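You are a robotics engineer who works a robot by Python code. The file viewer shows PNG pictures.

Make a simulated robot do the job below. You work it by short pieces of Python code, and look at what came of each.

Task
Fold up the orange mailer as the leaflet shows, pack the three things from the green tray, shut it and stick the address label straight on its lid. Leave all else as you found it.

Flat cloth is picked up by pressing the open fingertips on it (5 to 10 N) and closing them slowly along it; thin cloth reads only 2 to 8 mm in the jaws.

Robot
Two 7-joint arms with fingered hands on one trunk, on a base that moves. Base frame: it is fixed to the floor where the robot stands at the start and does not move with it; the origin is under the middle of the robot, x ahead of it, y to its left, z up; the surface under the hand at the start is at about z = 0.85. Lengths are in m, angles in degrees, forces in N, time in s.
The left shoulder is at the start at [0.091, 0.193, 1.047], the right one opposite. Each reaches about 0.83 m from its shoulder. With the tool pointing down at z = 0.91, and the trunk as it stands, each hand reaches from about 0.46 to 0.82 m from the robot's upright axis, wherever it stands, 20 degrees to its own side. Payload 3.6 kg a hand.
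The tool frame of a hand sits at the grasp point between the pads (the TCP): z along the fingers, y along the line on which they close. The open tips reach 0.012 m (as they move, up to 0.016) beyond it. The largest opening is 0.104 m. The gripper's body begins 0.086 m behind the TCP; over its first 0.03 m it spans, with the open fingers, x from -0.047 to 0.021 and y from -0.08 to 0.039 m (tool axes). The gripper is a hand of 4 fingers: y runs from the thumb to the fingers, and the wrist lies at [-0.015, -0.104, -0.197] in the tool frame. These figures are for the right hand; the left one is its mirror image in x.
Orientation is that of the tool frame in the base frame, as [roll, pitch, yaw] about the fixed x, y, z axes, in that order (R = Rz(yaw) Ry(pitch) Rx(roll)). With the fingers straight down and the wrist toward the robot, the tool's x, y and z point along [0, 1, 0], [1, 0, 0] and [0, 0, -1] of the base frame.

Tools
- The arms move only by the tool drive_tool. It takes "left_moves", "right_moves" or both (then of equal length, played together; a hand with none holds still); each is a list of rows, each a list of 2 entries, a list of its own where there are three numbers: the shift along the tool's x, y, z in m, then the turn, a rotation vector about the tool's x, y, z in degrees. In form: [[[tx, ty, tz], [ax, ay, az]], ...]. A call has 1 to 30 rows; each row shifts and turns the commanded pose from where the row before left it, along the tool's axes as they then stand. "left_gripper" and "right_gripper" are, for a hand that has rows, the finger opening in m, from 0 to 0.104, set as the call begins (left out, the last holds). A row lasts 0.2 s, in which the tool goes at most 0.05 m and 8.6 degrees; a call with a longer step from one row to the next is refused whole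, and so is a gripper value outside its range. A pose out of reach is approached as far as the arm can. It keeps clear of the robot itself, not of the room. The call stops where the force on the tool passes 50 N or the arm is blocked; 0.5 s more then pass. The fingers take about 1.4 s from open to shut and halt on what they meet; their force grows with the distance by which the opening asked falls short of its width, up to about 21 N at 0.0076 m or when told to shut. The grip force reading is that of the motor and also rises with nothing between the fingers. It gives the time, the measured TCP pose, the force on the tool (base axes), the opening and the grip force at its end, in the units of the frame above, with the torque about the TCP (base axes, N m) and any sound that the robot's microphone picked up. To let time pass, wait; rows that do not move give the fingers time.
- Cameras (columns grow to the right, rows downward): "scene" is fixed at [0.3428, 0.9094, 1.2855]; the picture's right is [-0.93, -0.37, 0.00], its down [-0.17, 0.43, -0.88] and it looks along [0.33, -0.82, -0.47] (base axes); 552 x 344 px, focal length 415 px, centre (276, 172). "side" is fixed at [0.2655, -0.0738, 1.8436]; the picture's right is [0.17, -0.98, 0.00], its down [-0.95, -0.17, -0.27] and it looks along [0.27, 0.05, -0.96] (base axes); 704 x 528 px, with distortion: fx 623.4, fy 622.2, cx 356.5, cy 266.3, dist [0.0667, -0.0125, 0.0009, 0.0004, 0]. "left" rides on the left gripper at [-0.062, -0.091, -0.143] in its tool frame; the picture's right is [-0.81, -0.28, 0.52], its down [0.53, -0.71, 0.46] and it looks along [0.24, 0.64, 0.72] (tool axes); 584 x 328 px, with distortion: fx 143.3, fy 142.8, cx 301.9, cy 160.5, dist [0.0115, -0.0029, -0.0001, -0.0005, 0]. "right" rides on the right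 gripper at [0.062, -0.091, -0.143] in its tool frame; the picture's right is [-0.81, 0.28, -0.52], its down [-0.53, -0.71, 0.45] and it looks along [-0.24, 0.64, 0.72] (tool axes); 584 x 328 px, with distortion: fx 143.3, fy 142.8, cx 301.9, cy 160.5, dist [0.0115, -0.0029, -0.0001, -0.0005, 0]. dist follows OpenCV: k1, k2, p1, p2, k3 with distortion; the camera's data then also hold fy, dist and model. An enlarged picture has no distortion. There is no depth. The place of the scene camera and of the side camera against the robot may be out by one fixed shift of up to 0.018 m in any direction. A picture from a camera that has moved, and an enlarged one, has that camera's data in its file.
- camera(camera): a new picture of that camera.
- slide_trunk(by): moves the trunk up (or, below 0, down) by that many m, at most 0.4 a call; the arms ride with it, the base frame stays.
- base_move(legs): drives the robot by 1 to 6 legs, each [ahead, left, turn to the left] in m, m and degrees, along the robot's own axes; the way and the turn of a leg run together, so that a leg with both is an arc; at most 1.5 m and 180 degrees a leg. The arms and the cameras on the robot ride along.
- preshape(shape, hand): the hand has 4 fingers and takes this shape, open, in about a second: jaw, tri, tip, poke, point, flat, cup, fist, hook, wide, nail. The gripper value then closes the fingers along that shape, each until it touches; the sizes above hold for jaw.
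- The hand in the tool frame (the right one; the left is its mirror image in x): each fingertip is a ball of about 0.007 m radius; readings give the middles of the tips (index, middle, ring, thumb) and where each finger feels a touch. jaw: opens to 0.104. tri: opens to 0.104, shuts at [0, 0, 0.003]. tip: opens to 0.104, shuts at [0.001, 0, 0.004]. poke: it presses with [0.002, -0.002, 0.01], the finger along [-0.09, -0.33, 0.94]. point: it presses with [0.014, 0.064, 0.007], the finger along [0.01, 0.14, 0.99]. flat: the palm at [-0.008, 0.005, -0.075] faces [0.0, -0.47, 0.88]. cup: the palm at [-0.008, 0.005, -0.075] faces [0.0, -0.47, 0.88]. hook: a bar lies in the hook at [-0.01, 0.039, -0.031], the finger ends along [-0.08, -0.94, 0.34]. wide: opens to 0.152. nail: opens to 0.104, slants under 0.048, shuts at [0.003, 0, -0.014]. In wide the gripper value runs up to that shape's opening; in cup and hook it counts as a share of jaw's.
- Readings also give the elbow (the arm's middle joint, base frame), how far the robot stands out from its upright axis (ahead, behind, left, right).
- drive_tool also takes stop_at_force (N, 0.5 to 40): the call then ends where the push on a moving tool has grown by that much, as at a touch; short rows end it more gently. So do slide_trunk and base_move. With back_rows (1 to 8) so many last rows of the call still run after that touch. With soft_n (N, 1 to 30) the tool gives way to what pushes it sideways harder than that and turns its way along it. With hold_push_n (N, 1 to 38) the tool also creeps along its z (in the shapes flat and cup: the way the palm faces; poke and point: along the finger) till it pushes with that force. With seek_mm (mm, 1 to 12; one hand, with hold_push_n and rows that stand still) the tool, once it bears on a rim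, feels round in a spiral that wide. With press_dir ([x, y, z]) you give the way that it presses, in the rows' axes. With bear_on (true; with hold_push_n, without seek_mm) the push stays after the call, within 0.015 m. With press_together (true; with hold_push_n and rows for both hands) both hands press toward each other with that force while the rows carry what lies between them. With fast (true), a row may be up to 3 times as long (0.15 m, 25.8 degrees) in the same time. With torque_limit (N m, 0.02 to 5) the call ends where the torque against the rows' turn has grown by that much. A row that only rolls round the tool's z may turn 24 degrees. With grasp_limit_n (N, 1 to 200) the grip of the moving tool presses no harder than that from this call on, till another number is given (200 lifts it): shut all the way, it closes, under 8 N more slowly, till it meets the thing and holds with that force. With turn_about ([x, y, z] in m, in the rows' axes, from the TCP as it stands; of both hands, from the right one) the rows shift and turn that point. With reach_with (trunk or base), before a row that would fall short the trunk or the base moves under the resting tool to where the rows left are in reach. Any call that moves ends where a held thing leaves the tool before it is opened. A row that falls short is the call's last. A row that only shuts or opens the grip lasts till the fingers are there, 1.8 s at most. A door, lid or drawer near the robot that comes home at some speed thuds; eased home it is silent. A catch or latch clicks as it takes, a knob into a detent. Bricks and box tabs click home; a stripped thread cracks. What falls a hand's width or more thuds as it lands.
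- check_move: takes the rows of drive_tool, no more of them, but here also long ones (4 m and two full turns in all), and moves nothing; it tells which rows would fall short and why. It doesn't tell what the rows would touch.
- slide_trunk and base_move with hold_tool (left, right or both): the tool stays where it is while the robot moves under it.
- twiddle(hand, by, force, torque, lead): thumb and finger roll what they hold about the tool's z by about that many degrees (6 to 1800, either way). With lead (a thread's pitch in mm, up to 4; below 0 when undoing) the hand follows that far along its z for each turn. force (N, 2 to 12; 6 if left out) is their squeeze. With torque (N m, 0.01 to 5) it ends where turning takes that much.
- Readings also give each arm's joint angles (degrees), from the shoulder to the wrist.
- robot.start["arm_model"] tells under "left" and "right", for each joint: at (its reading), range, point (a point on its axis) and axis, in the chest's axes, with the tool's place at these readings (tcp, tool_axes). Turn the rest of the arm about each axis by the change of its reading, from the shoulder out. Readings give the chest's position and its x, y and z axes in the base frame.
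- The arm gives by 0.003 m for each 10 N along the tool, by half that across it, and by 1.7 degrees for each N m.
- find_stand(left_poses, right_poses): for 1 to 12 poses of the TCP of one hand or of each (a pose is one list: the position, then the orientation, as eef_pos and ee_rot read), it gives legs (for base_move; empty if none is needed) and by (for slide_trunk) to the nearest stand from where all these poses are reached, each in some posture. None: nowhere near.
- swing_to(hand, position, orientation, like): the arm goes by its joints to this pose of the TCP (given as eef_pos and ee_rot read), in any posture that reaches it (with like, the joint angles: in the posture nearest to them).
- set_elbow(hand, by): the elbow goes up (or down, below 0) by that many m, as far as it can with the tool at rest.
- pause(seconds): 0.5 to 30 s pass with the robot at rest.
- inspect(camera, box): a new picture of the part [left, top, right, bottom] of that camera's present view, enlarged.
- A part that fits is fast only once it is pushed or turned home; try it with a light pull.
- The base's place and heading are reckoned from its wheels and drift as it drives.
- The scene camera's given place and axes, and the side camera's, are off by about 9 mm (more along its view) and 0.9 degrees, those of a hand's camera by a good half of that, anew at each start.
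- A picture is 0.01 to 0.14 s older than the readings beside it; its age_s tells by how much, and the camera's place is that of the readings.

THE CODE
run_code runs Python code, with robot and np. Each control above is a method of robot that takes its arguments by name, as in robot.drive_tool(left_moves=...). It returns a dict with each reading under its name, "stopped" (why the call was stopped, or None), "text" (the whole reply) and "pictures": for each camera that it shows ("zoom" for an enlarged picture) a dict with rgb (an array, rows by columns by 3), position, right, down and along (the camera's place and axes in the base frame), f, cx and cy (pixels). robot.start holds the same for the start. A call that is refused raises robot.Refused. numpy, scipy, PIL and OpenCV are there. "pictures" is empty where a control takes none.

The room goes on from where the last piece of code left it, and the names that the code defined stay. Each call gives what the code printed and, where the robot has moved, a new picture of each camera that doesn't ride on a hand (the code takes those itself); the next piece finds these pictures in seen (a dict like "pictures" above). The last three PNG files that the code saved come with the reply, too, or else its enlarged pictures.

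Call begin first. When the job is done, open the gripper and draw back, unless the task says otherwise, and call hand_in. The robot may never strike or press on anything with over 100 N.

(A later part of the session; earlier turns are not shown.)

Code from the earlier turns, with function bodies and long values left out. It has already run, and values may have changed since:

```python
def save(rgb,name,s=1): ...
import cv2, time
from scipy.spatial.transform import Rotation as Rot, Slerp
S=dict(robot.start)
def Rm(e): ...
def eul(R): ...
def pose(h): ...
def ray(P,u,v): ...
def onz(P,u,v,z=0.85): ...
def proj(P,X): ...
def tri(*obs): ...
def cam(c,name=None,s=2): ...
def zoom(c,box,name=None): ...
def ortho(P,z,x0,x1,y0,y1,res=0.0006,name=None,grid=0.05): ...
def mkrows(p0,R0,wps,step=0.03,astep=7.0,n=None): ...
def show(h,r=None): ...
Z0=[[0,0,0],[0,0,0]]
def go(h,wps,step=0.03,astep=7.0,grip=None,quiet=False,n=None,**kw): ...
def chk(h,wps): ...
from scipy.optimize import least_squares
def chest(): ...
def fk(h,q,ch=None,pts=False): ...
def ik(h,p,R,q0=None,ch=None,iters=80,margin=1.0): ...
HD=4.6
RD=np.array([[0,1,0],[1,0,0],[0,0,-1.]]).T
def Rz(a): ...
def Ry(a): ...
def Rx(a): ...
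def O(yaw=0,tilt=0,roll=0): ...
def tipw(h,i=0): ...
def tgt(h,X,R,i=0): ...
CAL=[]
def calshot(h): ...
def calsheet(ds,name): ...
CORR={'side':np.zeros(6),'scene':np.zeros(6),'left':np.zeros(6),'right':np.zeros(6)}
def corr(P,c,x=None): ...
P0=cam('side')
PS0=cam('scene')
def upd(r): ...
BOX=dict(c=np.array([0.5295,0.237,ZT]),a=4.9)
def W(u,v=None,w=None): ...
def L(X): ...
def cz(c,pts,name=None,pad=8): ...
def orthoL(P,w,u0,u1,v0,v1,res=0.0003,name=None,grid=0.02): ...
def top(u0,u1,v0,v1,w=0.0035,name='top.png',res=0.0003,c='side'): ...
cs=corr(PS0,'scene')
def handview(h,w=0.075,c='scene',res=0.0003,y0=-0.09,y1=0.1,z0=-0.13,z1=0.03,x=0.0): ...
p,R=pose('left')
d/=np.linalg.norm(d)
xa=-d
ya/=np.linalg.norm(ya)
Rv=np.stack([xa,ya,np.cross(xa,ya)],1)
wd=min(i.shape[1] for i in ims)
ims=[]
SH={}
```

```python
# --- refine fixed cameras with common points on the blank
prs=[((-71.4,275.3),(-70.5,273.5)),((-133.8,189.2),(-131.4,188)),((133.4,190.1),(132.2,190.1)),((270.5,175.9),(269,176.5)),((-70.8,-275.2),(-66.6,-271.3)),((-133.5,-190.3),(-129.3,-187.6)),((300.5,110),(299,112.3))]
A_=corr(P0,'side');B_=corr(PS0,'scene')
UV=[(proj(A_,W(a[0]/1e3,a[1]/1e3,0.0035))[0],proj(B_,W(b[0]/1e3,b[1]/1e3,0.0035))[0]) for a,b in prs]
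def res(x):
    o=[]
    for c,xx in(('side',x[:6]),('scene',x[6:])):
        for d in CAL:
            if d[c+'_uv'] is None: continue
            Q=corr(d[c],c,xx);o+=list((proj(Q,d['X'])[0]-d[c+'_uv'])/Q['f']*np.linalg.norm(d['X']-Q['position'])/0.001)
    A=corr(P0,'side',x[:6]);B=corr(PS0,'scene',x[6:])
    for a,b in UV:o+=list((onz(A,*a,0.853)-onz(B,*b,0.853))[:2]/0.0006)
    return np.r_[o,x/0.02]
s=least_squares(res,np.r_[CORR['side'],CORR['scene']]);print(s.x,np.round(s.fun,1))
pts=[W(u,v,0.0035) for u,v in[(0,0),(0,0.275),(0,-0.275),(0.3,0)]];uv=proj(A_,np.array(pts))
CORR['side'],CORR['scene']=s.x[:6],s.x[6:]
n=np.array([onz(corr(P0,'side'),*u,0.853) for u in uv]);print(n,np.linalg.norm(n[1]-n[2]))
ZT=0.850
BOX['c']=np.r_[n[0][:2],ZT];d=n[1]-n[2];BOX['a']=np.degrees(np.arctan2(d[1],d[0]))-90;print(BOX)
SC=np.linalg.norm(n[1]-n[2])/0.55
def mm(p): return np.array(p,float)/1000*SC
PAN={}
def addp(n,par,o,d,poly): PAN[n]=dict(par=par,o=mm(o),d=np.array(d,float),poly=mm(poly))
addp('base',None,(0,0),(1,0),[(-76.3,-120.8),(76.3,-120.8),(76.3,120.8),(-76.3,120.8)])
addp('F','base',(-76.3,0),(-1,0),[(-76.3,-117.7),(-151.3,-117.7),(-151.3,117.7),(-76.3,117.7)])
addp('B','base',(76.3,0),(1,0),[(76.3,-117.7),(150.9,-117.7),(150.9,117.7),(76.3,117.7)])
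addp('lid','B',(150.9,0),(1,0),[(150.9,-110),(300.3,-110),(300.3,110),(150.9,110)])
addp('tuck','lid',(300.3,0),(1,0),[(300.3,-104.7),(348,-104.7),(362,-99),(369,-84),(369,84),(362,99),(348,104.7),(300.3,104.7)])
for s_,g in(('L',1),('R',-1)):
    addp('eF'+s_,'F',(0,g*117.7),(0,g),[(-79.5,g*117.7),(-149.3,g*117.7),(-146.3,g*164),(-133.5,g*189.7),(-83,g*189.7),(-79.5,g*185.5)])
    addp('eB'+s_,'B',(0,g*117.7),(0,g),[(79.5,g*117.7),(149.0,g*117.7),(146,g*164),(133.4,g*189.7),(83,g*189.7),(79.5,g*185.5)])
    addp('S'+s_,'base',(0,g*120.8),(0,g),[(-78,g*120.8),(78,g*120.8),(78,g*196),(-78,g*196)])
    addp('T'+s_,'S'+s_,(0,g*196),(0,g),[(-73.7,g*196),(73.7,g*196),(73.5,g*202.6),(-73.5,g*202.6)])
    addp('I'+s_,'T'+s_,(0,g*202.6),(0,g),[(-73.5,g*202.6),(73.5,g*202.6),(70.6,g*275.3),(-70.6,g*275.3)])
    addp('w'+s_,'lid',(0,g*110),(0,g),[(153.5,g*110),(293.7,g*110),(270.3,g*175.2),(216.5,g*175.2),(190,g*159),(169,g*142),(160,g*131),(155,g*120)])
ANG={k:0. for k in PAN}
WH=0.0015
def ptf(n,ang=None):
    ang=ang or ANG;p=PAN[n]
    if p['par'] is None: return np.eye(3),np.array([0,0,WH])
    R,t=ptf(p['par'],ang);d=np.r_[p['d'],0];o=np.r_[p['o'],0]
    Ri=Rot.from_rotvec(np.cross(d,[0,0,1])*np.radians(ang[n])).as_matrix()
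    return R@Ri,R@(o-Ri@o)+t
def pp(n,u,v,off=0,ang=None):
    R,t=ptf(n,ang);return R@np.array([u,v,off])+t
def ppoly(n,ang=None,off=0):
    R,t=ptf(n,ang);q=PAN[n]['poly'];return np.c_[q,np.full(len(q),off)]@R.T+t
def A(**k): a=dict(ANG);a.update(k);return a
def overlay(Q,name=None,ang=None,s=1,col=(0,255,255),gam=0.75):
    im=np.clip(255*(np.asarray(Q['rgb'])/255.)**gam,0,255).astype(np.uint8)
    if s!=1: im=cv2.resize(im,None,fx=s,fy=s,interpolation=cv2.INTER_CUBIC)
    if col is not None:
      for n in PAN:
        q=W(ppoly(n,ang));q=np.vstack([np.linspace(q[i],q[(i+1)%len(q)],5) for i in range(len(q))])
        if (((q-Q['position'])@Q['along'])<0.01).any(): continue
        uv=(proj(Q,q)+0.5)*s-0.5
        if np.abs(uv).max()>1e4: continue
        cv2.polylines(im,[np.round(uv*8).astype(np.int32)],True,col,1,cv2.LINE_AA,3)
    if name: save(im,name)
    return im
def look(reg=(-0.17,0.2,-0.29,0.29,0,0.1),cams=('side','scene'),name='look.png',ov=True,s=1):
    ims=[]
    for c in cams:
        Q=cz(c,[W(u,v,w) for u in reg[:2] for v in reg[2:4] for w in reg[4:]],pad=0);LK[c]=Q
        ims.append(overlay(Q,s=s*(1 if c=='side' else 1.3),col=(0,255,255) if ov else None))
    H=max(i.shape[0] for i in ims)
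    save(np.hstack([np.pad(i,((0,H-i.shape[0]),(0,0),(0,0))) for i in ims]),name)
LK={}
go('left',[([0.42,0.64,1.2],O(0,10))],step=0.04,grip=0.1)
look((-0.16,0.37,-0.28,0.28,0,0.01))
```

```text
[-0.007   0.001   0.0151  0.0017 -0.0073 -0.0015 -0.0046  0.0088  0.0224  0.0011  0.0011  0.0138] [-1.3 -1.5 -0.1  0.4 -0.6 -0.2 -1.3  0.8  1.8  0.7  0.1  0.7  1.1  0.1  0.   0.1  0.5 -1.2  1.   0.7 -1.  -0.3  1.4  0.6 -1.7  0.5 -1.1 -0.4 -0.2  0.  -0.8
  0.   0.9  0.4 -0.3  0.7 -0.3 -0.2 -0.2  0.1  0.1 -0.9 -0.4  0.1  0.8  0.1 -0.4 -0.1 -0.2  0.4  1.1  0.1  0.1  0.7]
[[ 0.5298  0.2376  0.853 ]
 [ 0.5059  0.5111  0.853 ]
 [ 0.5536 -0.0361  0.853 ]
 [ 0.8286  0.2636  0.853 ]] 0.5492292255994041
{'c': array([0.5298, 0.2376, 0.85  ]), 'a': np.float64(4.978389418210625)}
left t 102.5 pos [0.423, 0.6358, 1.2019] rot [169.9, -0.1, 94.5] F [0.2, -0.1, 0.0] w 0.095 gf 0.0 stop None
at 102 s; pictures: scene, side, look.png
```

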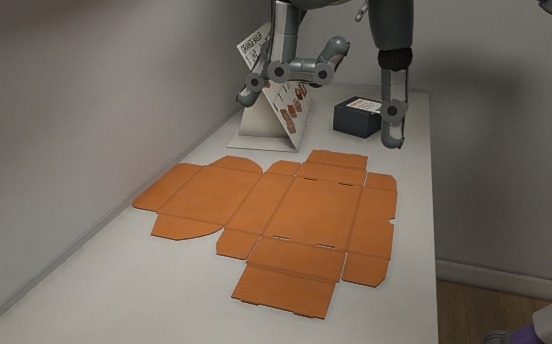

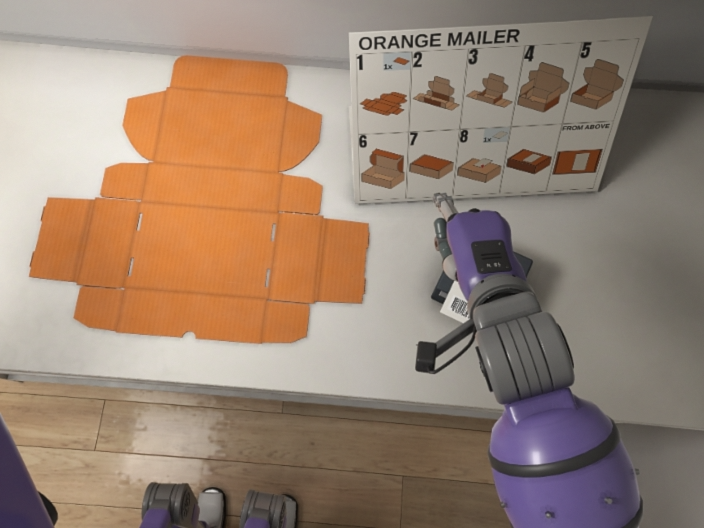

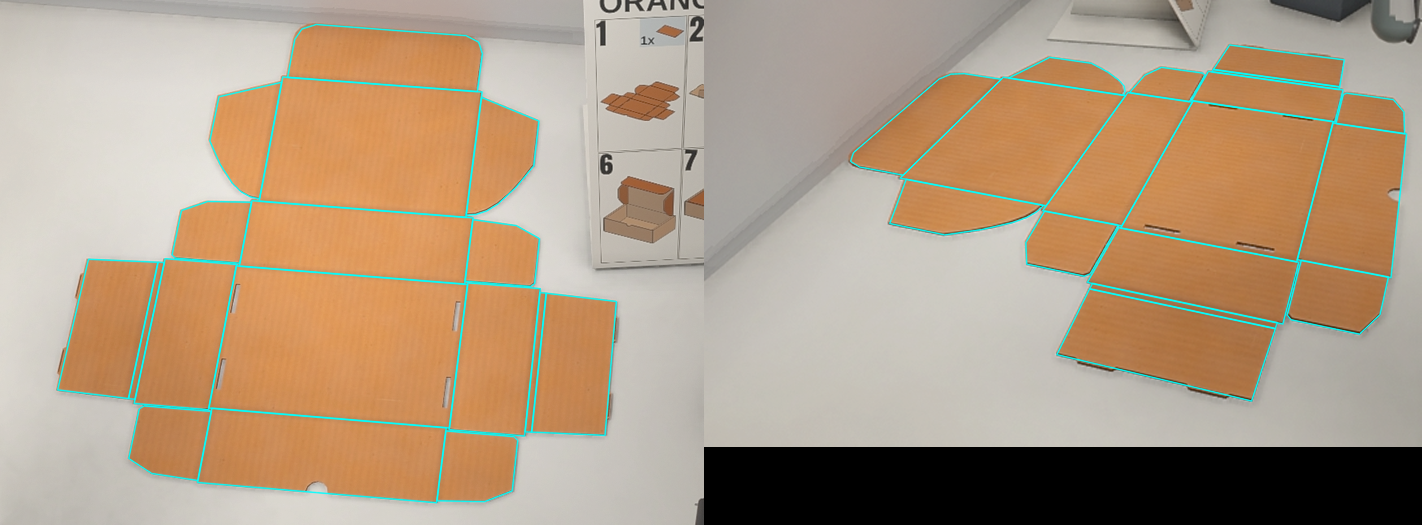

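```python
KN={'i':(8,25,-80),'m':(-11,29,-86),'r':(-29,27,-83),'t':(-2,-28,-92)}
CM=[(-10,30,-32),(-9,0,-32),(-9,-4,-47)];CR=[(-27,21,-37),(-26,-6,-40),(-25,-7,-55)]
def lerp(g,tab):
    gs=sorted(tab);g=np.clip(g,gs[0],gs[-1])
    a=np.array([tab[k] for k in gs],float);return np.apply_along_axis(lambda y:np.interp(g,gs,y),0,a)
def fing(sh,g):
    th=lerp(g,{0:[(0,-27,-51),(0,-16,-20),(0,-7,3)],0.03:[(0,-39,-52),(0,-33,-20),(0,-23,2.4)],0.104:[(0,-42,-53),(0,-53,-21),(0,-59,2)]})
    ix=lerp(g,{0:[(6,24,-35),(6,16,-12),(6,7,4)],0.03:[(6,38,-36),(6,30,-12),(6,22,4)],0.104:[(7,42,-39),(7,51,-15),(6,58,3)]})
    if sh in('jaw','tri'):
        m=lerp(g,{0:[(-11,33,-36),(-11,21,-10),(-11,7,4)],0.03:[(-11,48,-36),(-11,38,-9),(-11,22,4)],0.104:[(-11,62,-44),(-11,64,-15),(-11,59,3)]})
        r=lerp(g,{0:[(-28,28,-37),(-28,18,-13),(-28,7,0)],0.03:[(-28,42,-39),(-28,34,-13),(-28,23,0)],0.104:[(-28,53,-45),(-28,60,-18),(-28,60,0)]})
        return dict(i=ix,m=m,r=r if sh=='jaw' else CR,t=th)
    if sh=='tip' or(sh=='nail' and g>0.05):
        ix[:,0]=[5,2,0];return dict(i=ix,m=CM,r=CR,t=th)
    if sh=='nail':
        return dict(i=lerp(g,{0:[(5,34,-35),(4,19,-17),(4,5,-14)],0.03:[(5,49,-42),(3,36,-21),(2,21,-13.6)],0.045:[(5,53,-45),(3,42,-22),(1,29,-14.5)]}),m=CM,r=CR,
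          t=lerp(g,{0:[(0,-44,-53),(1,-29,-22),(1,-7,-14)],0.03:[(0,-48,-53),(1,-46,-20),(1,-23,-14)],0.045:[(0,-45,-53),(1,-53,-21),(1,-30.6,-15.3)]}))
    if sh=='poke':return dict(i=[(5,15,-38),(3,5,-15),(2,-0.5,3)],m=CM,r=CR,t=[(2,-46,-54),(5,-20,-31),(6,-3,-41)])
    if sh=='point':return dict(i=[(12,50,-42),(13,58,-18),(14,63,0)],m=[(-10,21,-32),(-10,-8,-40),(-10,-7,-57)],r=[(-27,13,-38),(-26,-12,-47),(-25,-10,-63)],t=[(6,-18,-50),(13,7,-28),(17,31,-26.6)])
    if sh=='hook':return dict(i=[(9,55,-46),(8,48,-24),(8,33.4,-16.3)],m=[(-11,65,-45),(-11,54,-17),(-11,37,-9.4)],r=[(-29,56,-48),(-28,45,-23),(-28,30.5,-15)],t=[(22,0,-66),(38,23,-48),(48.5,48.5,-42)])
    if sh=='flat':return dict(i=[(10,61,-55),(11,83,-37),(12,96,-23)],m=[(-11,69,-57),(-11,92,-36),(-10.5,105,-19)],r=[(-30,62,-57),(-31,83,-38),(-32,95,-23)],t=[(20,5,-68),(33,32,-52),(44,54,-46)])
    raise Exception(sh)
def hmodel(h,sh=None,g=None):
    sh=sh or S[h+'_shape'];g=S[h+'_gripper_width'] if g is None else g
    C=[];Rr=[];N=[]
    def cap(a,b,ra,rb,n,k=4):
        for t in np.linspace(0,1,k):C.append(np.array(a)*(1-t)+np.array(b)*t);Rr.append(ra*(1-t)+rb*t);N.append(n)
    for f,ch in fing(sh,g).items():
        cap(KN[f],ch[0],*((15,11) if f=='t' else (9,8.5)),f+'1',6);cap(ch[0],ch[1],8.5,8,f+'2',5);cap(ch[1],ch[2],8,7,f+'3',4)
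        N[-1]=f+'tip'
    for x in(-31,-13,5):cap((x,18,-90),(x*0.6-6,-52,-124),14,24,'palm',6)
    cap((-15,-62,-140),(-15,-104,-197),36,55,'wrist',4);cap((64,-95,-149),(20,-85,-165),20,12,'cam',4)
    C=np.array(C,float)/1000
    if h=='left':C[:,0]*=-1
    return C,np.array(Rr)/1000,np.array(N)
def pdist(X,n,ang=None):
    R,t=ptf(n,ang);Y=(X-t)@R;q=PAN[n]['poly'];a=q;b=np.roll(q,-1,0);e=b-a
    D=Y[:,None,:2]-a[None];tt=np.clip((D*e).sum(2)/(e*e).sum(1),0,1)
    d=np.linalg.norm(D-tt[...,None]*e,axis=2).min(1)
    cr=e[None,:,0]*D[...,1]-e[None,:,1]*D[...,0];ins=(cr>=0).all(1)|(cr<=0).all(1)
    d[ins]=0;return np.hypot(d,np.maximum(np.abs(Y[:,2])-0.0015,0))
def hworld(h,p,R,sh=None,g=None):
    C,r,N=hmodel(h,sh,g);return p+C@R.T,r,N
def armpts(h,p,R,q0=None):
    q,e,P=ik(h,p,R,q0);el,wr=P[3],P[5]
    return q,e,np.array([P[1]*.5+el*.5,el,el*.7+wr*.3,el*.4+wr*.6]),np.array([0.05,0.06,0.052,0.072]),np.array(['upper','elbow','fore0','fore'])
def clear(h,p,R,ang=None,sh=None,g=None,thr=0.008,other='now',arm=True,q0=None):
    X,r,N=hworld(h,p,R,sh,g);out=[]
    if arm:
        q,e,Xa,ra,Na=armpts(h,p,R,q0);X=np.vstack([X,Xa]);r=np.r_[r,ra];N=np.r_[N,Na]
        if e>0.002: out.append('IK%.0f'%(e*1000))
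    XL=L(X)
    for n in PAN:
        d=pdist(XL,n,ang)-r;i=d.argmin()
        if d[i]<thr:out.append('%s:%s %.0f'%(n,N[i],d[i]*1000))
    xr=(X-np.array([0.53,0.2376,0]))@Rz(4.98)
    d=np.hypot(np.maximum(-0.215-xr[:,0],0),np.maximum(X[:,2]-ZT,0))-r+np.minimum(X[:,2]-ZT,0)*(xr[:,0]>-0.215);i=d.argmin()
    if d[i]<(thr if r[i]<0.03 else 0.03):out.append('table:%s %.0f'%(N[i],d[i]*1000))
    d=0.365-xr[:,0]-r;i=d.argmin()
    if d[i]<0.02:out.append('wall:%s %.0f'%(N[i],d[i]*1000))
    for nm,(Pts,rad) in OBS.items():
        d=np.linalg.norm(X[:,None]-Pts[None],axis=2).min(1)-r-rad;i=d.argmin()
        if d[i]<0.02:out.append('%s:%s %.0f'%(nm,N[i],d[i]*1000))
    if other is not None:
        o='left' if h=='right' else 'right'
        op=pose(o) if isinstance(other,str) else other
        X2,r2,N2=hworld(o,*op)
        if arm:
            _,_,Xa,ra,Na=armpts(o,*op[:2]);X2=np.vstack([X2,Xa]);r2=np.r_[r2,ra];N2=np.r_[N2,Na]
        D=np.linalg.norm(X[:,None]-X2[None],axis=2)-r[:,None]-r2[None];i,j=np.unravel_index(D.argmin(),D.shape)
        if D[i,j]<0.025:out.append('other:%s-%s %.0f'%(N[i],N2[j],D[i,j]*1000))
    return ', '.join(out)
# leaflet stand and dispenser as obstacles
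A_=corr(P0,'side');B_=corr(PS0,'scene')
lf=[tri((A_,349,32),(B_,236,46)),tri((A_,652,16),(B_,270,22)),tri((A_,356,204),(B_,298,151)),tri((A_,600,191),(B_,313,101))]
print(lf)
dp=[tri((A_,463,230),(B_,333.5,106)),tri((A_,431,296),(B_,371,114.5)),tri((A_,484,334),(B_,394.5,106.5))];print(dp,onz(B_,227,147,ZT),onz(A_,533,260,dp[0][0][2]),onz(A_,503,325,dp[0][0][2]))
```

```text
[(array([0.8034, 0.0328, 1.1127]), [0.001131835458966561, 0.001131835458966916]), (array([ 0.894 , -0.3756,  1.1093]), [0.0017396804070600532, 0.0017396804070599025]), (array([ 0.6554, -0.0027,  0.8534]), [0.0007939851009100145, 0.0007939851009098968]), (array([ 0.7489, -0.413 ,  0.8515]), [0.000847990170798764, 0.0008479901707986204])]
[(array([ 0.6143, -0.1823,  0.9228]), [0.0018035715649254165, 0.001803571564925453]), (array([ 0.5002, -0.1471,  0.9248]), [0.0035805593051909043, 0.003580559305190894]), (array([ 0.4534, -0.2334,  0.9265]), [0.0017623649101529994, 0.0017623649101530892])] [0.8414 0.0385 0.85  ] [ 0.5815 -0.2955  0.9228] [ 0.471  -0.2607  0.9228]
at 102 s; pictures: none, as the robot has not moved
```

```python
HD=4.98
def grid4(a,b,c,d,n=14,m=18): return np.array([(a*(1-s)+b*s)*(1-t)+(c*(1-s)+d*s)*t for s in np.linspace(0,1,m) for t in np.linspace(0,1,n)])
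OBS={}
OBS['leaflet']=(np.vstack([grid4(*[l[0] for l in lf]),grid4(lf[2][0],lf[3][0],np.array([0.841,0.04,0.853]),np.array([0.93,-0.37,0.853]),8,16)]),0.005)
dq=[np.array(p) for p in[(0.614,-0.182,0.923),(0.58,-0.296,0.923),(0.485,-0.143,0.923),(0.448,-0.255,0.923)]]
OBS['disp']=(np.vstack([grid4(*dq,8,8)-[0,0,z] for z in(0,0.025,0.05)]),0.003)
def OB(yaw=0,tilt=0,roll=0): return Rz(BOX['a']+yaw)@Rx(roll)@Ry(-tilt)@RD
def at(X,R,off): return (W(X)-R@np.array(off,float),R)
for yaw in(-45,-60,-75,-90):
    ps=at([0.02,0.03,0.0105],OB(yaw),[0,0,0.003]);q,e,P=ik('left',*ps);print(yaw,np.round(q),np.round(P[3],2),clear('left',*ps,sh='jaw',g=0.1,ang=A(F=120)))
pl=at([0.02,0.03,0.0105],OB(-80),[0,0,0.003])
for v in(-0.04,-0.07):
    ps=at([-0.165,v,0.008],OB(0,5),[0,-0.0306,-0.0153]);q,e,P=ik('right',*ps);print(np.round(q),np.round(P[3],2),clear('right',*ps,sh='nail',g=0.045,other=pl))
    print(chk('right',[(ps[0]+[0,0,0.1],ps[1]),ps])['text'].split('\n')[0])
print(chk('left',[(pl[0]+[0,0,0.1],pl[1]),pl])['text'].split('\n')[0])
```

```text
-45 [ 74.  30. -55.  96.  51. -66.   7.] [0.26 0.54 1.02] base:itip 0, B:rtip 3, table:itip 3
-60 [ 76.  30. -54.  90.  64. -65. -15.] [0.27 0.53 1.02] base:itip 0, B:rtip 4, table:itip 3
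-75 [ 78.  27. -53.  82.  75. -69. -35.] [0.28 0.52 1.03] base:itip 0, table:itip 3
-90 [ 81.  24. -53.  73.  83. -76. -55.] [0.3  0.51 1.04] base:itip 0, table:itip 3
[  93.   31. -104.  131. -163.   95.  -77.] [ 0.35 -0.12  1.07] F:itip 2, table:ttip 1
right hand would fall short: row 1, 2 (row 1: joint 4 at its end (1 is at the shoulder); short by 0.201 m and 7.0 degrees; another posture of the arm reaches the last pose; with reach_with the robot looks for a place from which the rows are in reach)
[  97.   37. -108.  134. -163.   91.  -75.] [ 0.34 -0.15  1.1 ] F:itip 2, table:ttip 1
right hand would fall short: row 1, 2 (row 1: joint 4 at its end (1 is at the shoulder); short by 0.179 m and 6.0 degrees; another posture of the arm reaches the last pose; with reach_with the robot looks for a place from which the rows are in reach)
every row is in reach
at 102 s; pictures: scene, side
```

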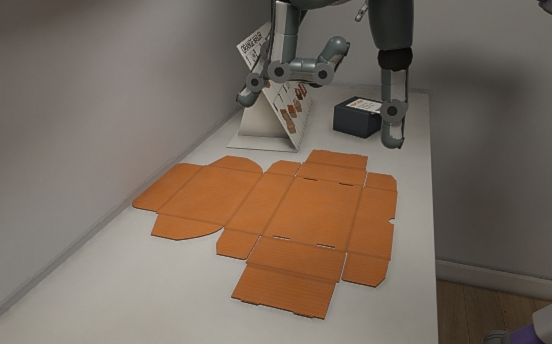

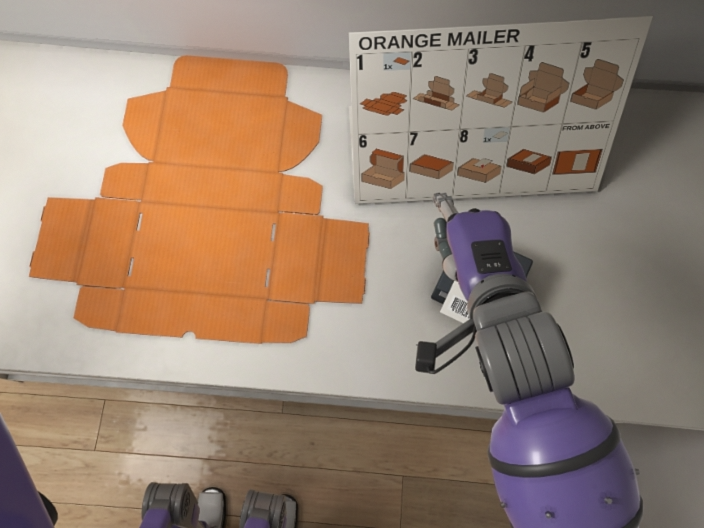

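```python
upd(robot.preshape(shape='nail',hand='right'))
go('right',[([0.52,-0.13,1.27],O(10,20))],step=0.04)
q=np.array(S['right_joint angles']);like=q.copy();like[4]+=180;like[5]*=-1;like[6]+=180;print(q,like)
p,R=pose('right');print(fk('right',like)[0],eul(fk('right',like)[1]))
r=upd(robot.swing_to(hand='right',position=p.tolist(),orientation=S['right_ee_rot'],like=like.tolist()));show('right');print(S['right_joint angles'],S['right_elbow'])
for v in(-0.04,-0.07):
    ps=at([-0.165,v,0.008],OB(0,5),[0,-0.0306,-0.0153]);q,e,P=ik('right',*ps);print(np.round(q),np.round(P[3],2),clear('right',*ps,sh='nail',g=0.045,other=pl))
    print(chk('right',[(ps[0]+[0.1,0,0.1],ps[1]),(ps[0]+[0,0,0.05],ps[1]),ps])['text'].split('\n')[0])
```

```text
right t 105.0 pos [0.5203, -0.1293, 1.2718] rot [159.9, -0.1, 105.2] F [-0.3, 0.3, -0.4] w 0.0974 gf 0.1 stop None
[ 102.    70.7  -23.3  105.3  -99.9   88.4 -163.9] [102.   70.7 -23.3 105.3  80.1 -88.4  16.1]
[ 0.5217 -0.1299  1.2717] [159.8407  -0.0037 105.0773]
right t 110.6 pos [0.5196, -0.1285, 1.2719] rot [160.0, -0.4, 105.1] F [0.6, 0.0, 0.1] w 0.0974 gf 0.0 stop None
[100.4, 69.3, -20.7, 105.4, 79.1, -90.0, 16.2] [0.2245, -0.2788, 1.1843]
[  61.   30.  -72.  131.    3. -100.   75.] [ 0.26 -0.12  0.97] F:itip 2, table:ttip 1
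every row is in reach
[ 58.  36. -68. 134.   3. -97.  72.] [ 0.24 -0.15  0.97] F:itip 2, table:ttip 1
every row is in reach
at 111 s; pictures: scene, side
```

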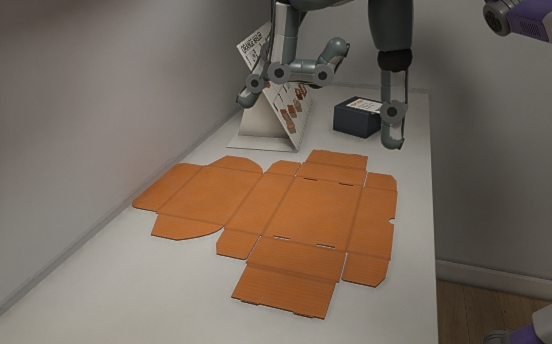

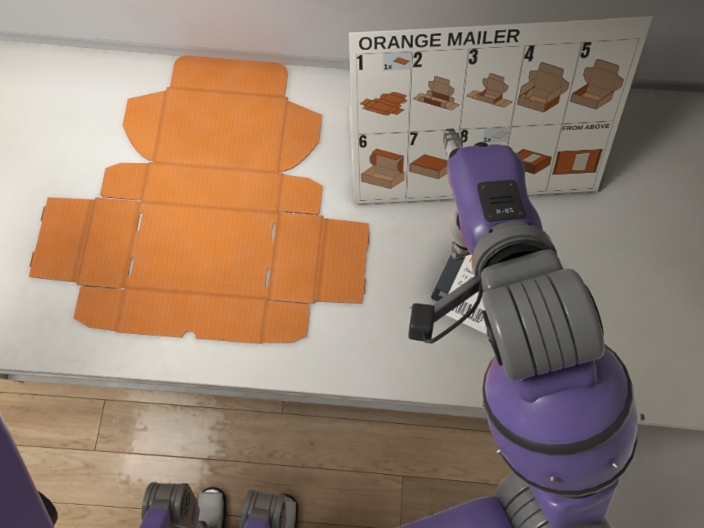

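```python
def still(h,n=2,**kw): return upd(robot.drive_tool(**{h+'_moves':[Z0]*n},**kw))
def fine(h,ps,tol=0.0007,it=2,**kw):
    for i in range(it):
        p,R=pose(h)
        if np.linalg.norm(p-ps[0])<tol and np.degrees(Rot.from_matrix(R.T@ps[1]).magnitude())<0.5:break
        upd(robot.drive_tool(**{h+'_moves':mkrows(p,R,[ps])+[Z0]},**kw))
def up(ps,dz,du=0,dv=0): return (ps[0]+Rz(BOX['a'])@np.array([du,dv,dz]),ps[1])
def st(h):
    p,R=pose(h);T=[np.round(L(p+R@np.array(t))*1000,1).tolist() for t in S[h+'_fingertips']]
    print(h,'t%.0f'%S['time'],'tcp',np.round(L(p)*1000,1),'idx',T[0],'mid',T[1],'th',T[3],'F',np.round(np.array(S[h+'_wrist_force'])@Rz(BOX['a']),1),'w',S[h+'_gripper_width'],'touch',S[h+'_touch'],'elb',S[h+'_elbow'],(S.get('stopped') or '')[:90],S.get('sound',''))
def press(h,n=8,**kw):
    r=upd(robot.drive_tool(**{h+'_moves':[Z0]*4},hold_push_n=n,bear_on=True,**kw));st(h);return r
upd(robot.preshape(shape='jaw',hand='left'))
pl=at([0.02,0.03,0.0105],OB(-80),[0,0,0.003])
go('left',[up(pl,0.1),up(pl,0.008)],step=0.04,grip=0.085);st('left')
press('left',8)
ps=at([-0.167,-0.06,0.008],OB(0,5),[0,-0.0306,-0.0153])
go('right',[up(ps,0.14,0.08,-0.05),up(ps,0.04)],step=0.04,grip=0.045);st('right');st('left')
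print(S['right_fingertips'],S['right_joint angles'])
```

```text
left t 117.5 pos [0.5421, 0.2692, 0.8707] rot [179.8, 0.3, 14.7] F [0.0, 0.1, 0.6] w 0.0842 gf 0.0 stop None
left t118 tcp [15.  30.4 20.7] idx [17.0, -20.1, 16.7] mid [34.4, -16.4, 16.8] th [6.8, 80.9, 17.3] F [0.  0.1 0.6] w 0.0842 touch None elb [0.2819, 0.5198, 1.0291]  
left t119 tcp [16.8 28.7 14.3] idx [18.9, -21.9, 10.8] mid [35.8, -17.8, 12.2] th [8.4, 79.0, 10.4] F [-1.7  1.   7.6] w 0.0831 touch [None, [0.0092, 0.0497, 0.0118], None, [-0.0014, -0.055, 0.0105]] elb [0.2817, 0.5175, 1.025]  
right t 123.0 pos [0.4042, 0.1641, 0.8848] rot [175.0, 0.1, 95.2] F [-0.6, 0.0, 0.5] w 0.0449 gf 0.0 stop None
right t123 tcp [-131.5  -62.3   34.8] idx [-102.7, -61.3, 51.3] mid [-139.1, -71.3, 81.2] th [-163.5, -60.4, 47.8] F [-0.6  0.1  0.5] w 0.0449 touch None elb [0.2804, -0.1414, 0.9981]  
left t123 tcp [17.1 29.2 14.5] idx [19.3, -21.4, 11.1] mid [37.2, -18.2, 11.2] th [8.7, 79.5, 10.5] F [-0.8  1.7  7.5] w 0.0834 touch [None, [0.0089, 0.051, 0.012], None, [-0.0031, -0.0556, 0.0098]] elb [0.2845, 0.5219, 1.0271]  
[[0.0009, 0.0301, -0.0139], [-0.0091, -0.0036, -0.0469], [-0.0254, -0.0063, -0.0551], [0.002, -0.0308, -0.0157]] [68.5, 35.0, -71.6, 137.4, 11.3, -103.0, 76.5]
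at 123 s; pictures: scene, side
```

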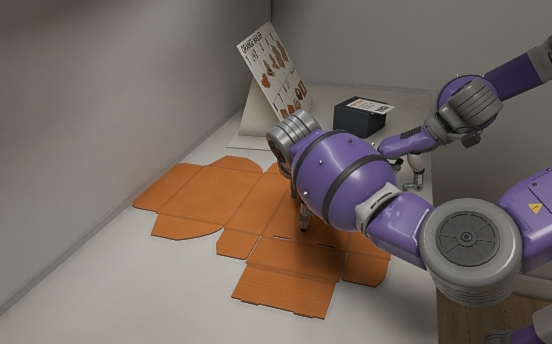

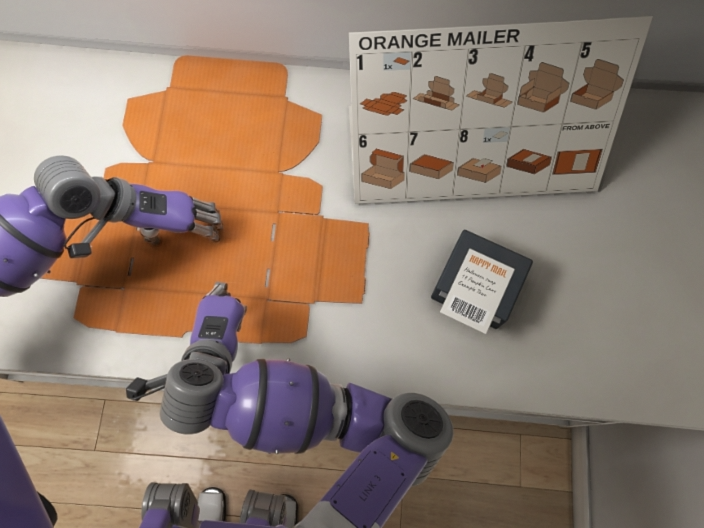

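```python
def ft(h,i): return np.array(S[h+'_fingertips'][i])
R8=OB(0,9)
ps=at([-0.163,-0.06,0.014],R8,ft('right',3))
go('right',[ps],step=0.02,quiet=True);fine('right',ps);st('right')
go('right',[up(ps,-0.010)],step=0.001,stop_at_force=1.5,quiet=True);st('right')
def hz(h,pts,name=None,pad=5):
    P=cam(h);P['Rt']=pose(h)[1];Q=corr(P,h);uv=proj(Q,np.array(pts));a=uv.min(0)-pad;b=uv.max(0)+pad
    Z=zoom(h,[max(0,a[0]),max(0,a[1]),min(584,b[0]),min(328,b[1])]);Z['Rt']=P['Rt']
    if name: save(Z['rgb'],name,2)
    return corr(Z,h)
T=tipw('right',3)
Q=hz('right',[T+d for d in np.array([[0.05,0.03,0],[-0.03,-0.03,0],[0,0.03,0.03],[-0.02,0.03,-0.01]])],'a.png')
Q=cz('scene',[T+[0.04,0,0.03],T-[0.04,0,0.01]],pad=2);overlay(Q,'b.png',s=2,col=None)
```

```text
right t126 tcp [-129.5  -61.4    3.3] idx [-101.9, -60.3, 21.7] mid [-140.2, -70.4, 49.1] th [-162.3, -59.5, 14.0] F [-0.2  0.1 -0.6] w 0.0449 touch None elb [0.2652, -0.1467, 0.9861]  
right t128 tcp [-128.8  -62.9   -2.8] idx [-101.2, -62.1, 15.5] mid [-139.6, -72.0, 43.0] th [-161.6, -60.8, 8.0] F [-0.1 -0.1  1.9] w 0.0452 touch [None, None, None, [-0.003, -0.0329, -0.0066]] elb [0.2646, -0.1476, 0.9878] stopped in row 9 (right hand): the force on the tool changed by as much as was asked; the
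at 128 s; pictures: scene, side, a.png, b.png
```

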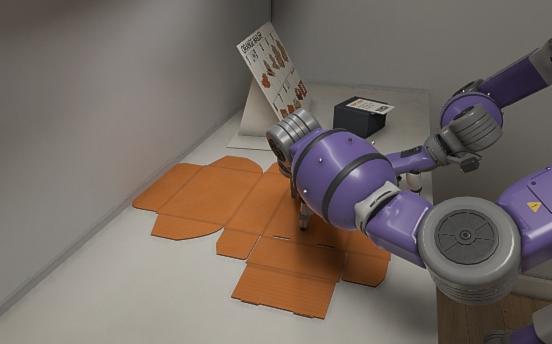

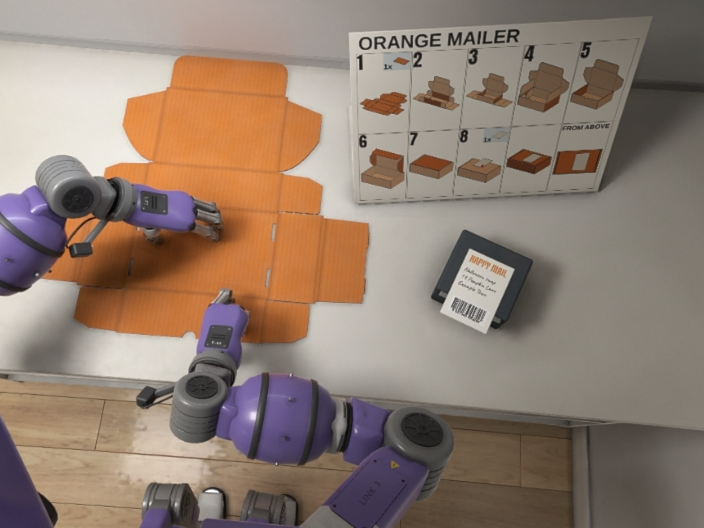

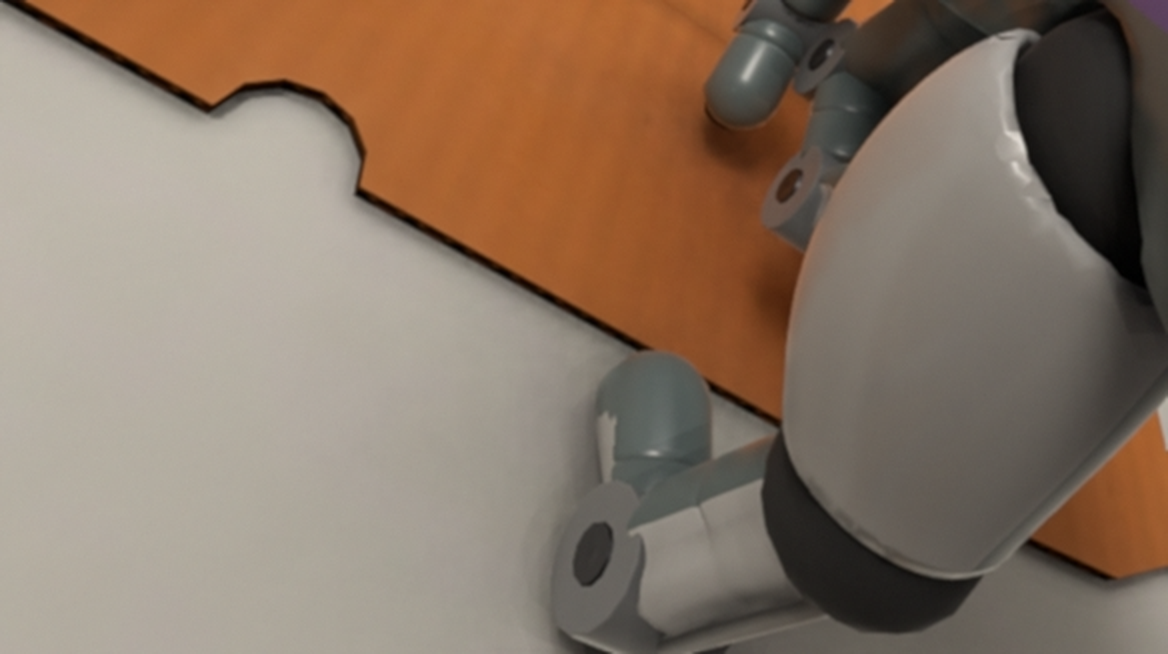

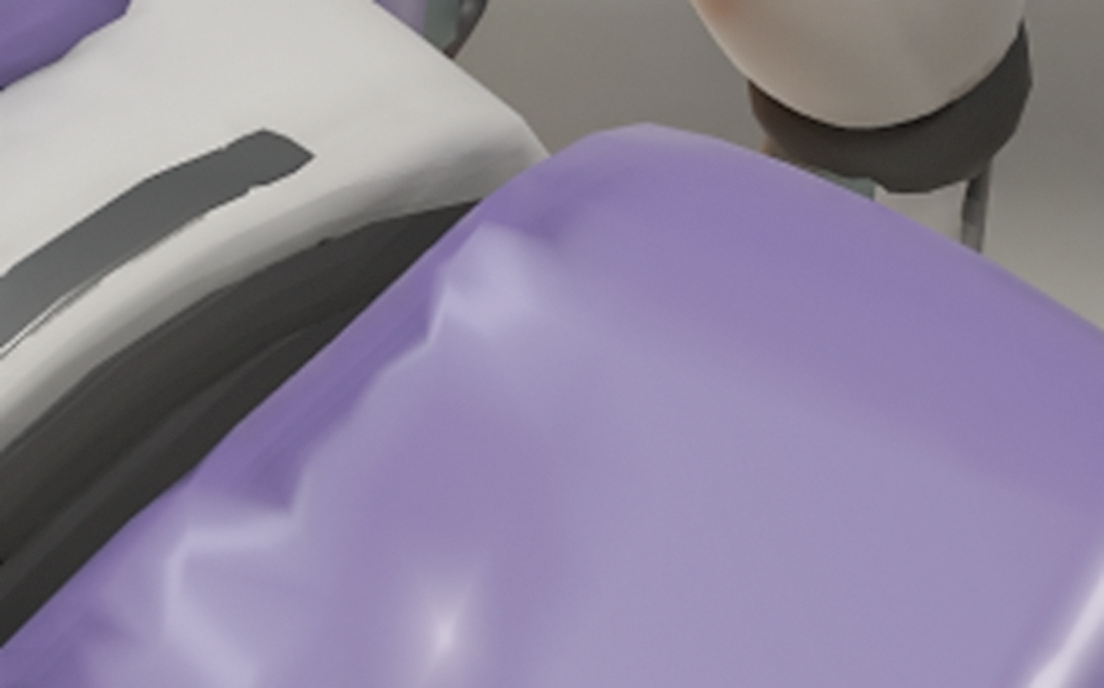

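```python
def mv(h,d,step=0.001,tail=0,**kw):
    p,R=pose(h);dw=Rz(BOX['a'])@np.array(d,float)
    rows=mkrows(p,R,[(p+dw,R)],step)+[Z0]*tail
    r=upd(robot.drive_tool(**{h+'_moves':rows},**kw));st(h);return r
for i in range(3):
    r=mv('right',[0.003,0,0],tail=2,stop_at_force=4)
    if r['stopped']:break
T=tipw('right',3)
Q=hz('right',[T+d for d in np.array([[0.05,0.03,0],[-0.03,-0.03,0],[0,0.03,0.03],[-0.02,0.03,-0.01]])],'a.png');st('left')
```

```text
right t129 tcp [-127.4  -61.8   -2.3] idx [-99.8, -61.1, 16.0] mid [-138.1, -70.8, 43.5] th [-160.1, -60.4, 7.7] F [-0.4 -0.3  4. ] w 0.0454 touch [None, None, None, [-0.0032, -0.0347, -0.0077]] elb [0.2625, -0.1463, 0.9847]  
right t131 tcp [-125.4  -62.4   -2.9] idx [-97.8, -61.6, 15.4] mid [-136.1, -71.4, 42.9] th [-158.1, -60.9, 7.1] F [ 0.4 -0.1  2.9] w 0.0455 touch [None, None, None, [-0.0026, -0.0346, -0.0074]] elb [0.2669, -0.1493, 0.9901]  
right t132 tcp [-123.7  -63.6   -1.8] idx [-96.1, -62.7, 16.4] mid [-134.3, -72.5, 44.1] th [-155.5, -62.0, 7.7] F [-2.3 -0.2  0.7] w 0.0446 touch [None, None, None, [-0.0021, -0.0251, -0.0061]] elb [0.2669, -0.1493, 0.9901] stopped in row 4 (right hand): the force on the tool changed by as much as was asked; the  
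left t132 tcp [17.5 28.6 14.9] idx [20.4, -22.2, 11.7] mid [37.1, -17.5, 11.0] th [8.8, 75.5, 10.9] F [ 0.2 -0.7  7.8] w 0.0843 touch [None, [0.0093, 0.0509, 0.0122], None, [-0.0029, -0.0544, 0.0108]] elb [0.2847, 0.5176, 1.0256] stopped in row 4 (right hand): the force on the tool changed by as much as was asked; the
at 132 s; pictures: scene, side, a.png
```

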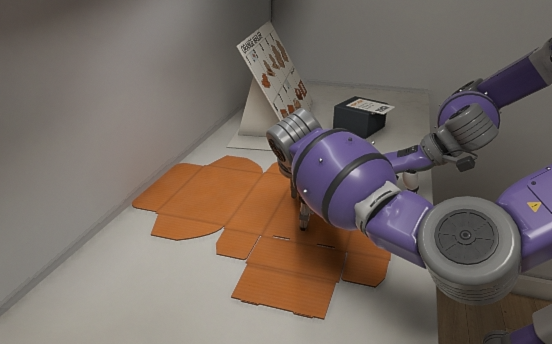

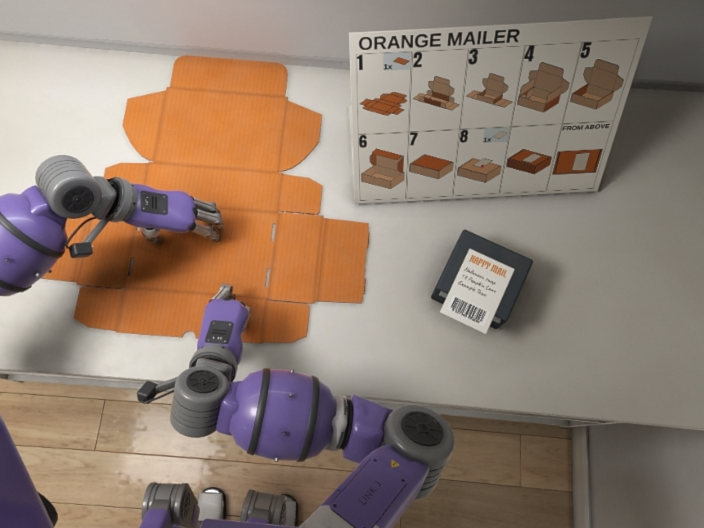

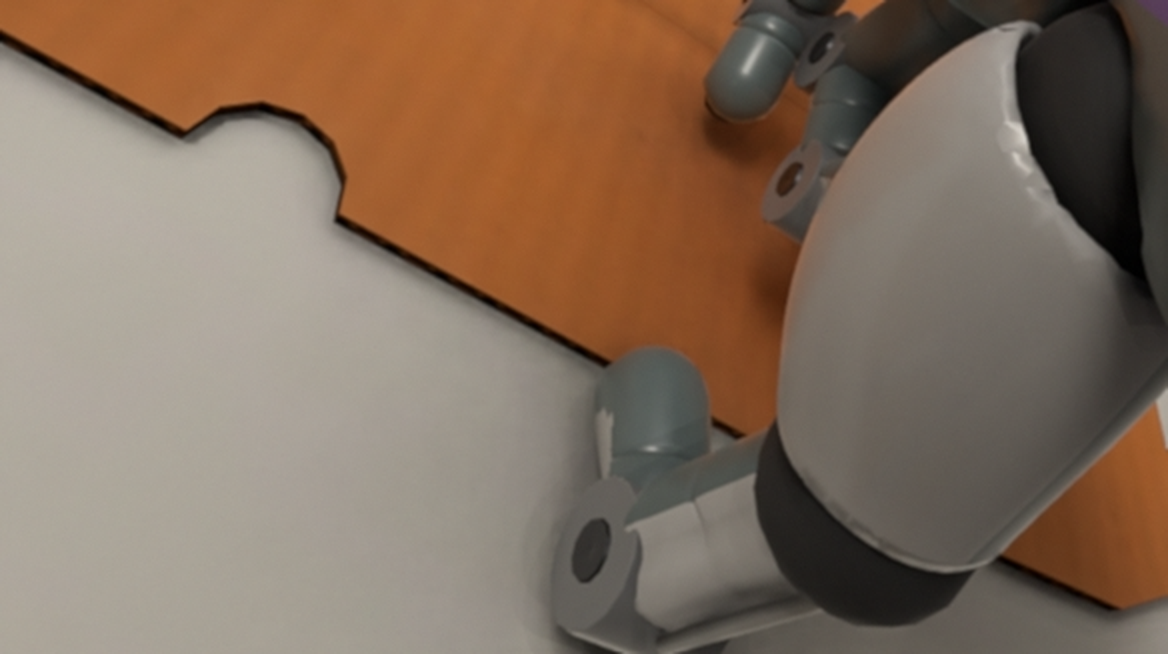

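```python
mv('right',[0.0015,0,0],tail=2)
mv('right',[0.001,0,0.008],tail=2)
T=tipw('right',3)
Q=hz('right',[T+d for d in np.array([[0.05,0.03,0],[-0.03,-0.03,0],[0,0.03,0.03],[-0.02,0.03,-0.01]])],'a.png');st('left')
```

```text
right t133 tcp [-123.1  -64.    -1.9] idx [-95.4, -63.2, 16.4] mid [-133.8, -73.0, 43.9] th [-155.6, -63.1, 8.5] F [-3.6 -0.8  1.4] w 0.0455 touch [None, None, None, [-0.0016, -0.0279, -0.0062]] elb [0.2669, -0.1493, 0.9901]  
right t135 tcp [-123.8  -63.7    6.4] idx [-96.2, -62.8, 24.6] mid [-134.5, -72.7, 52.3] th [-156.4, -62.7, 16.9] F [ 0.8 -0.2  0.4] w 0.0456 touch None elb [0.2686, -0.1487, 0.9897]  
left t135 tcp [17.7 28.7 14.8] idx [20.6, -22.1, 11.7] mid [37.3, -17.4, 11.0] th [9.8, 77.0, 11.3] F [-0.3 -0.8  7.5] w 0.0845 touch [None, [0.0095, 0.05, 0.0122], None, [-0.0029, -0.0541, 0.0107]] elb [0.2847, 0.5176, 1.0256]
at 135 s; pictures: scene, side, a.png
```

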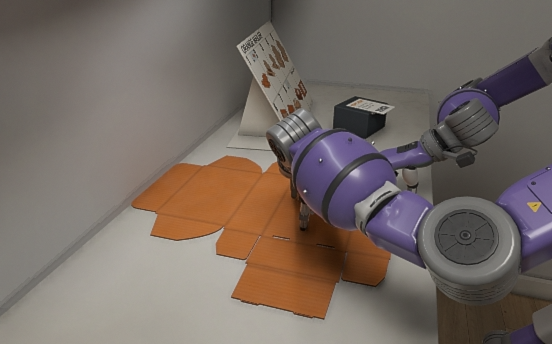

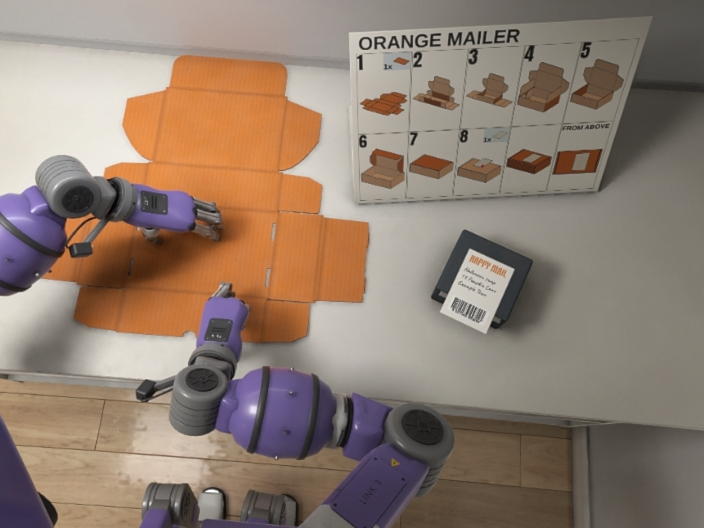

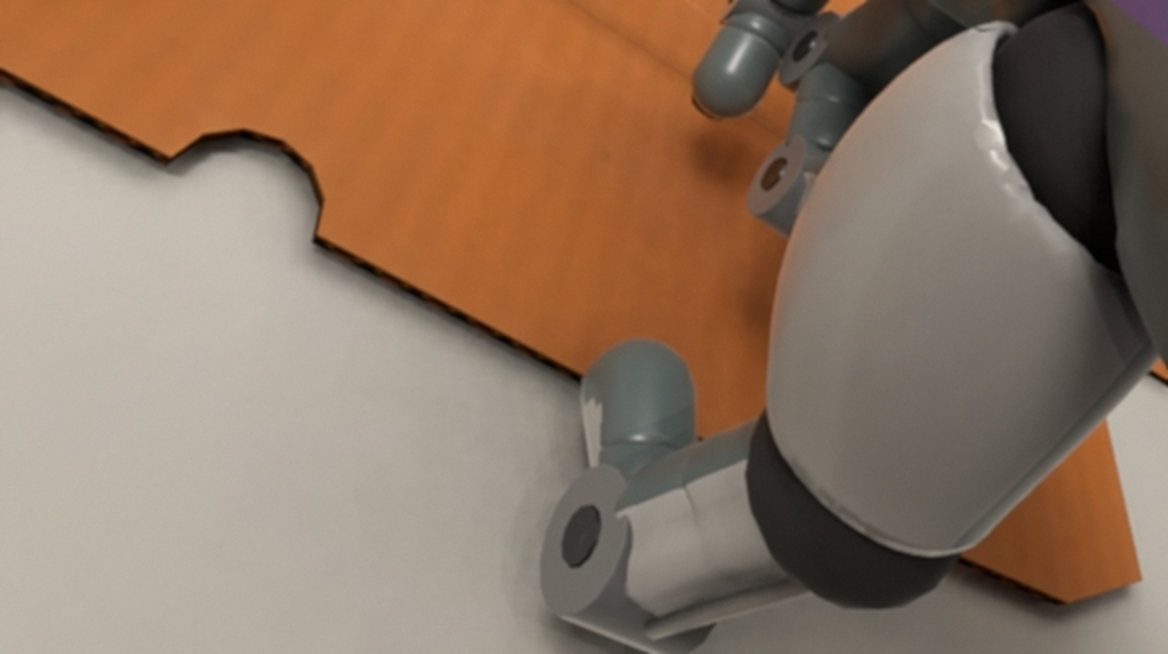

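```python
look((-0.16,-0.06,0.08,0.2,0,0.02),name='a.png')
look((-0.16,-0.06,-0.2,-0.08,0,0.02),name='b.png',cams=('side',))
P=cam('left');P['Rt']=pose('left')[1];overlay(corr(P,'left'),'c.png',s=2)
```

```text
at 135 s; pictures: a.png, b.png, c.png
```

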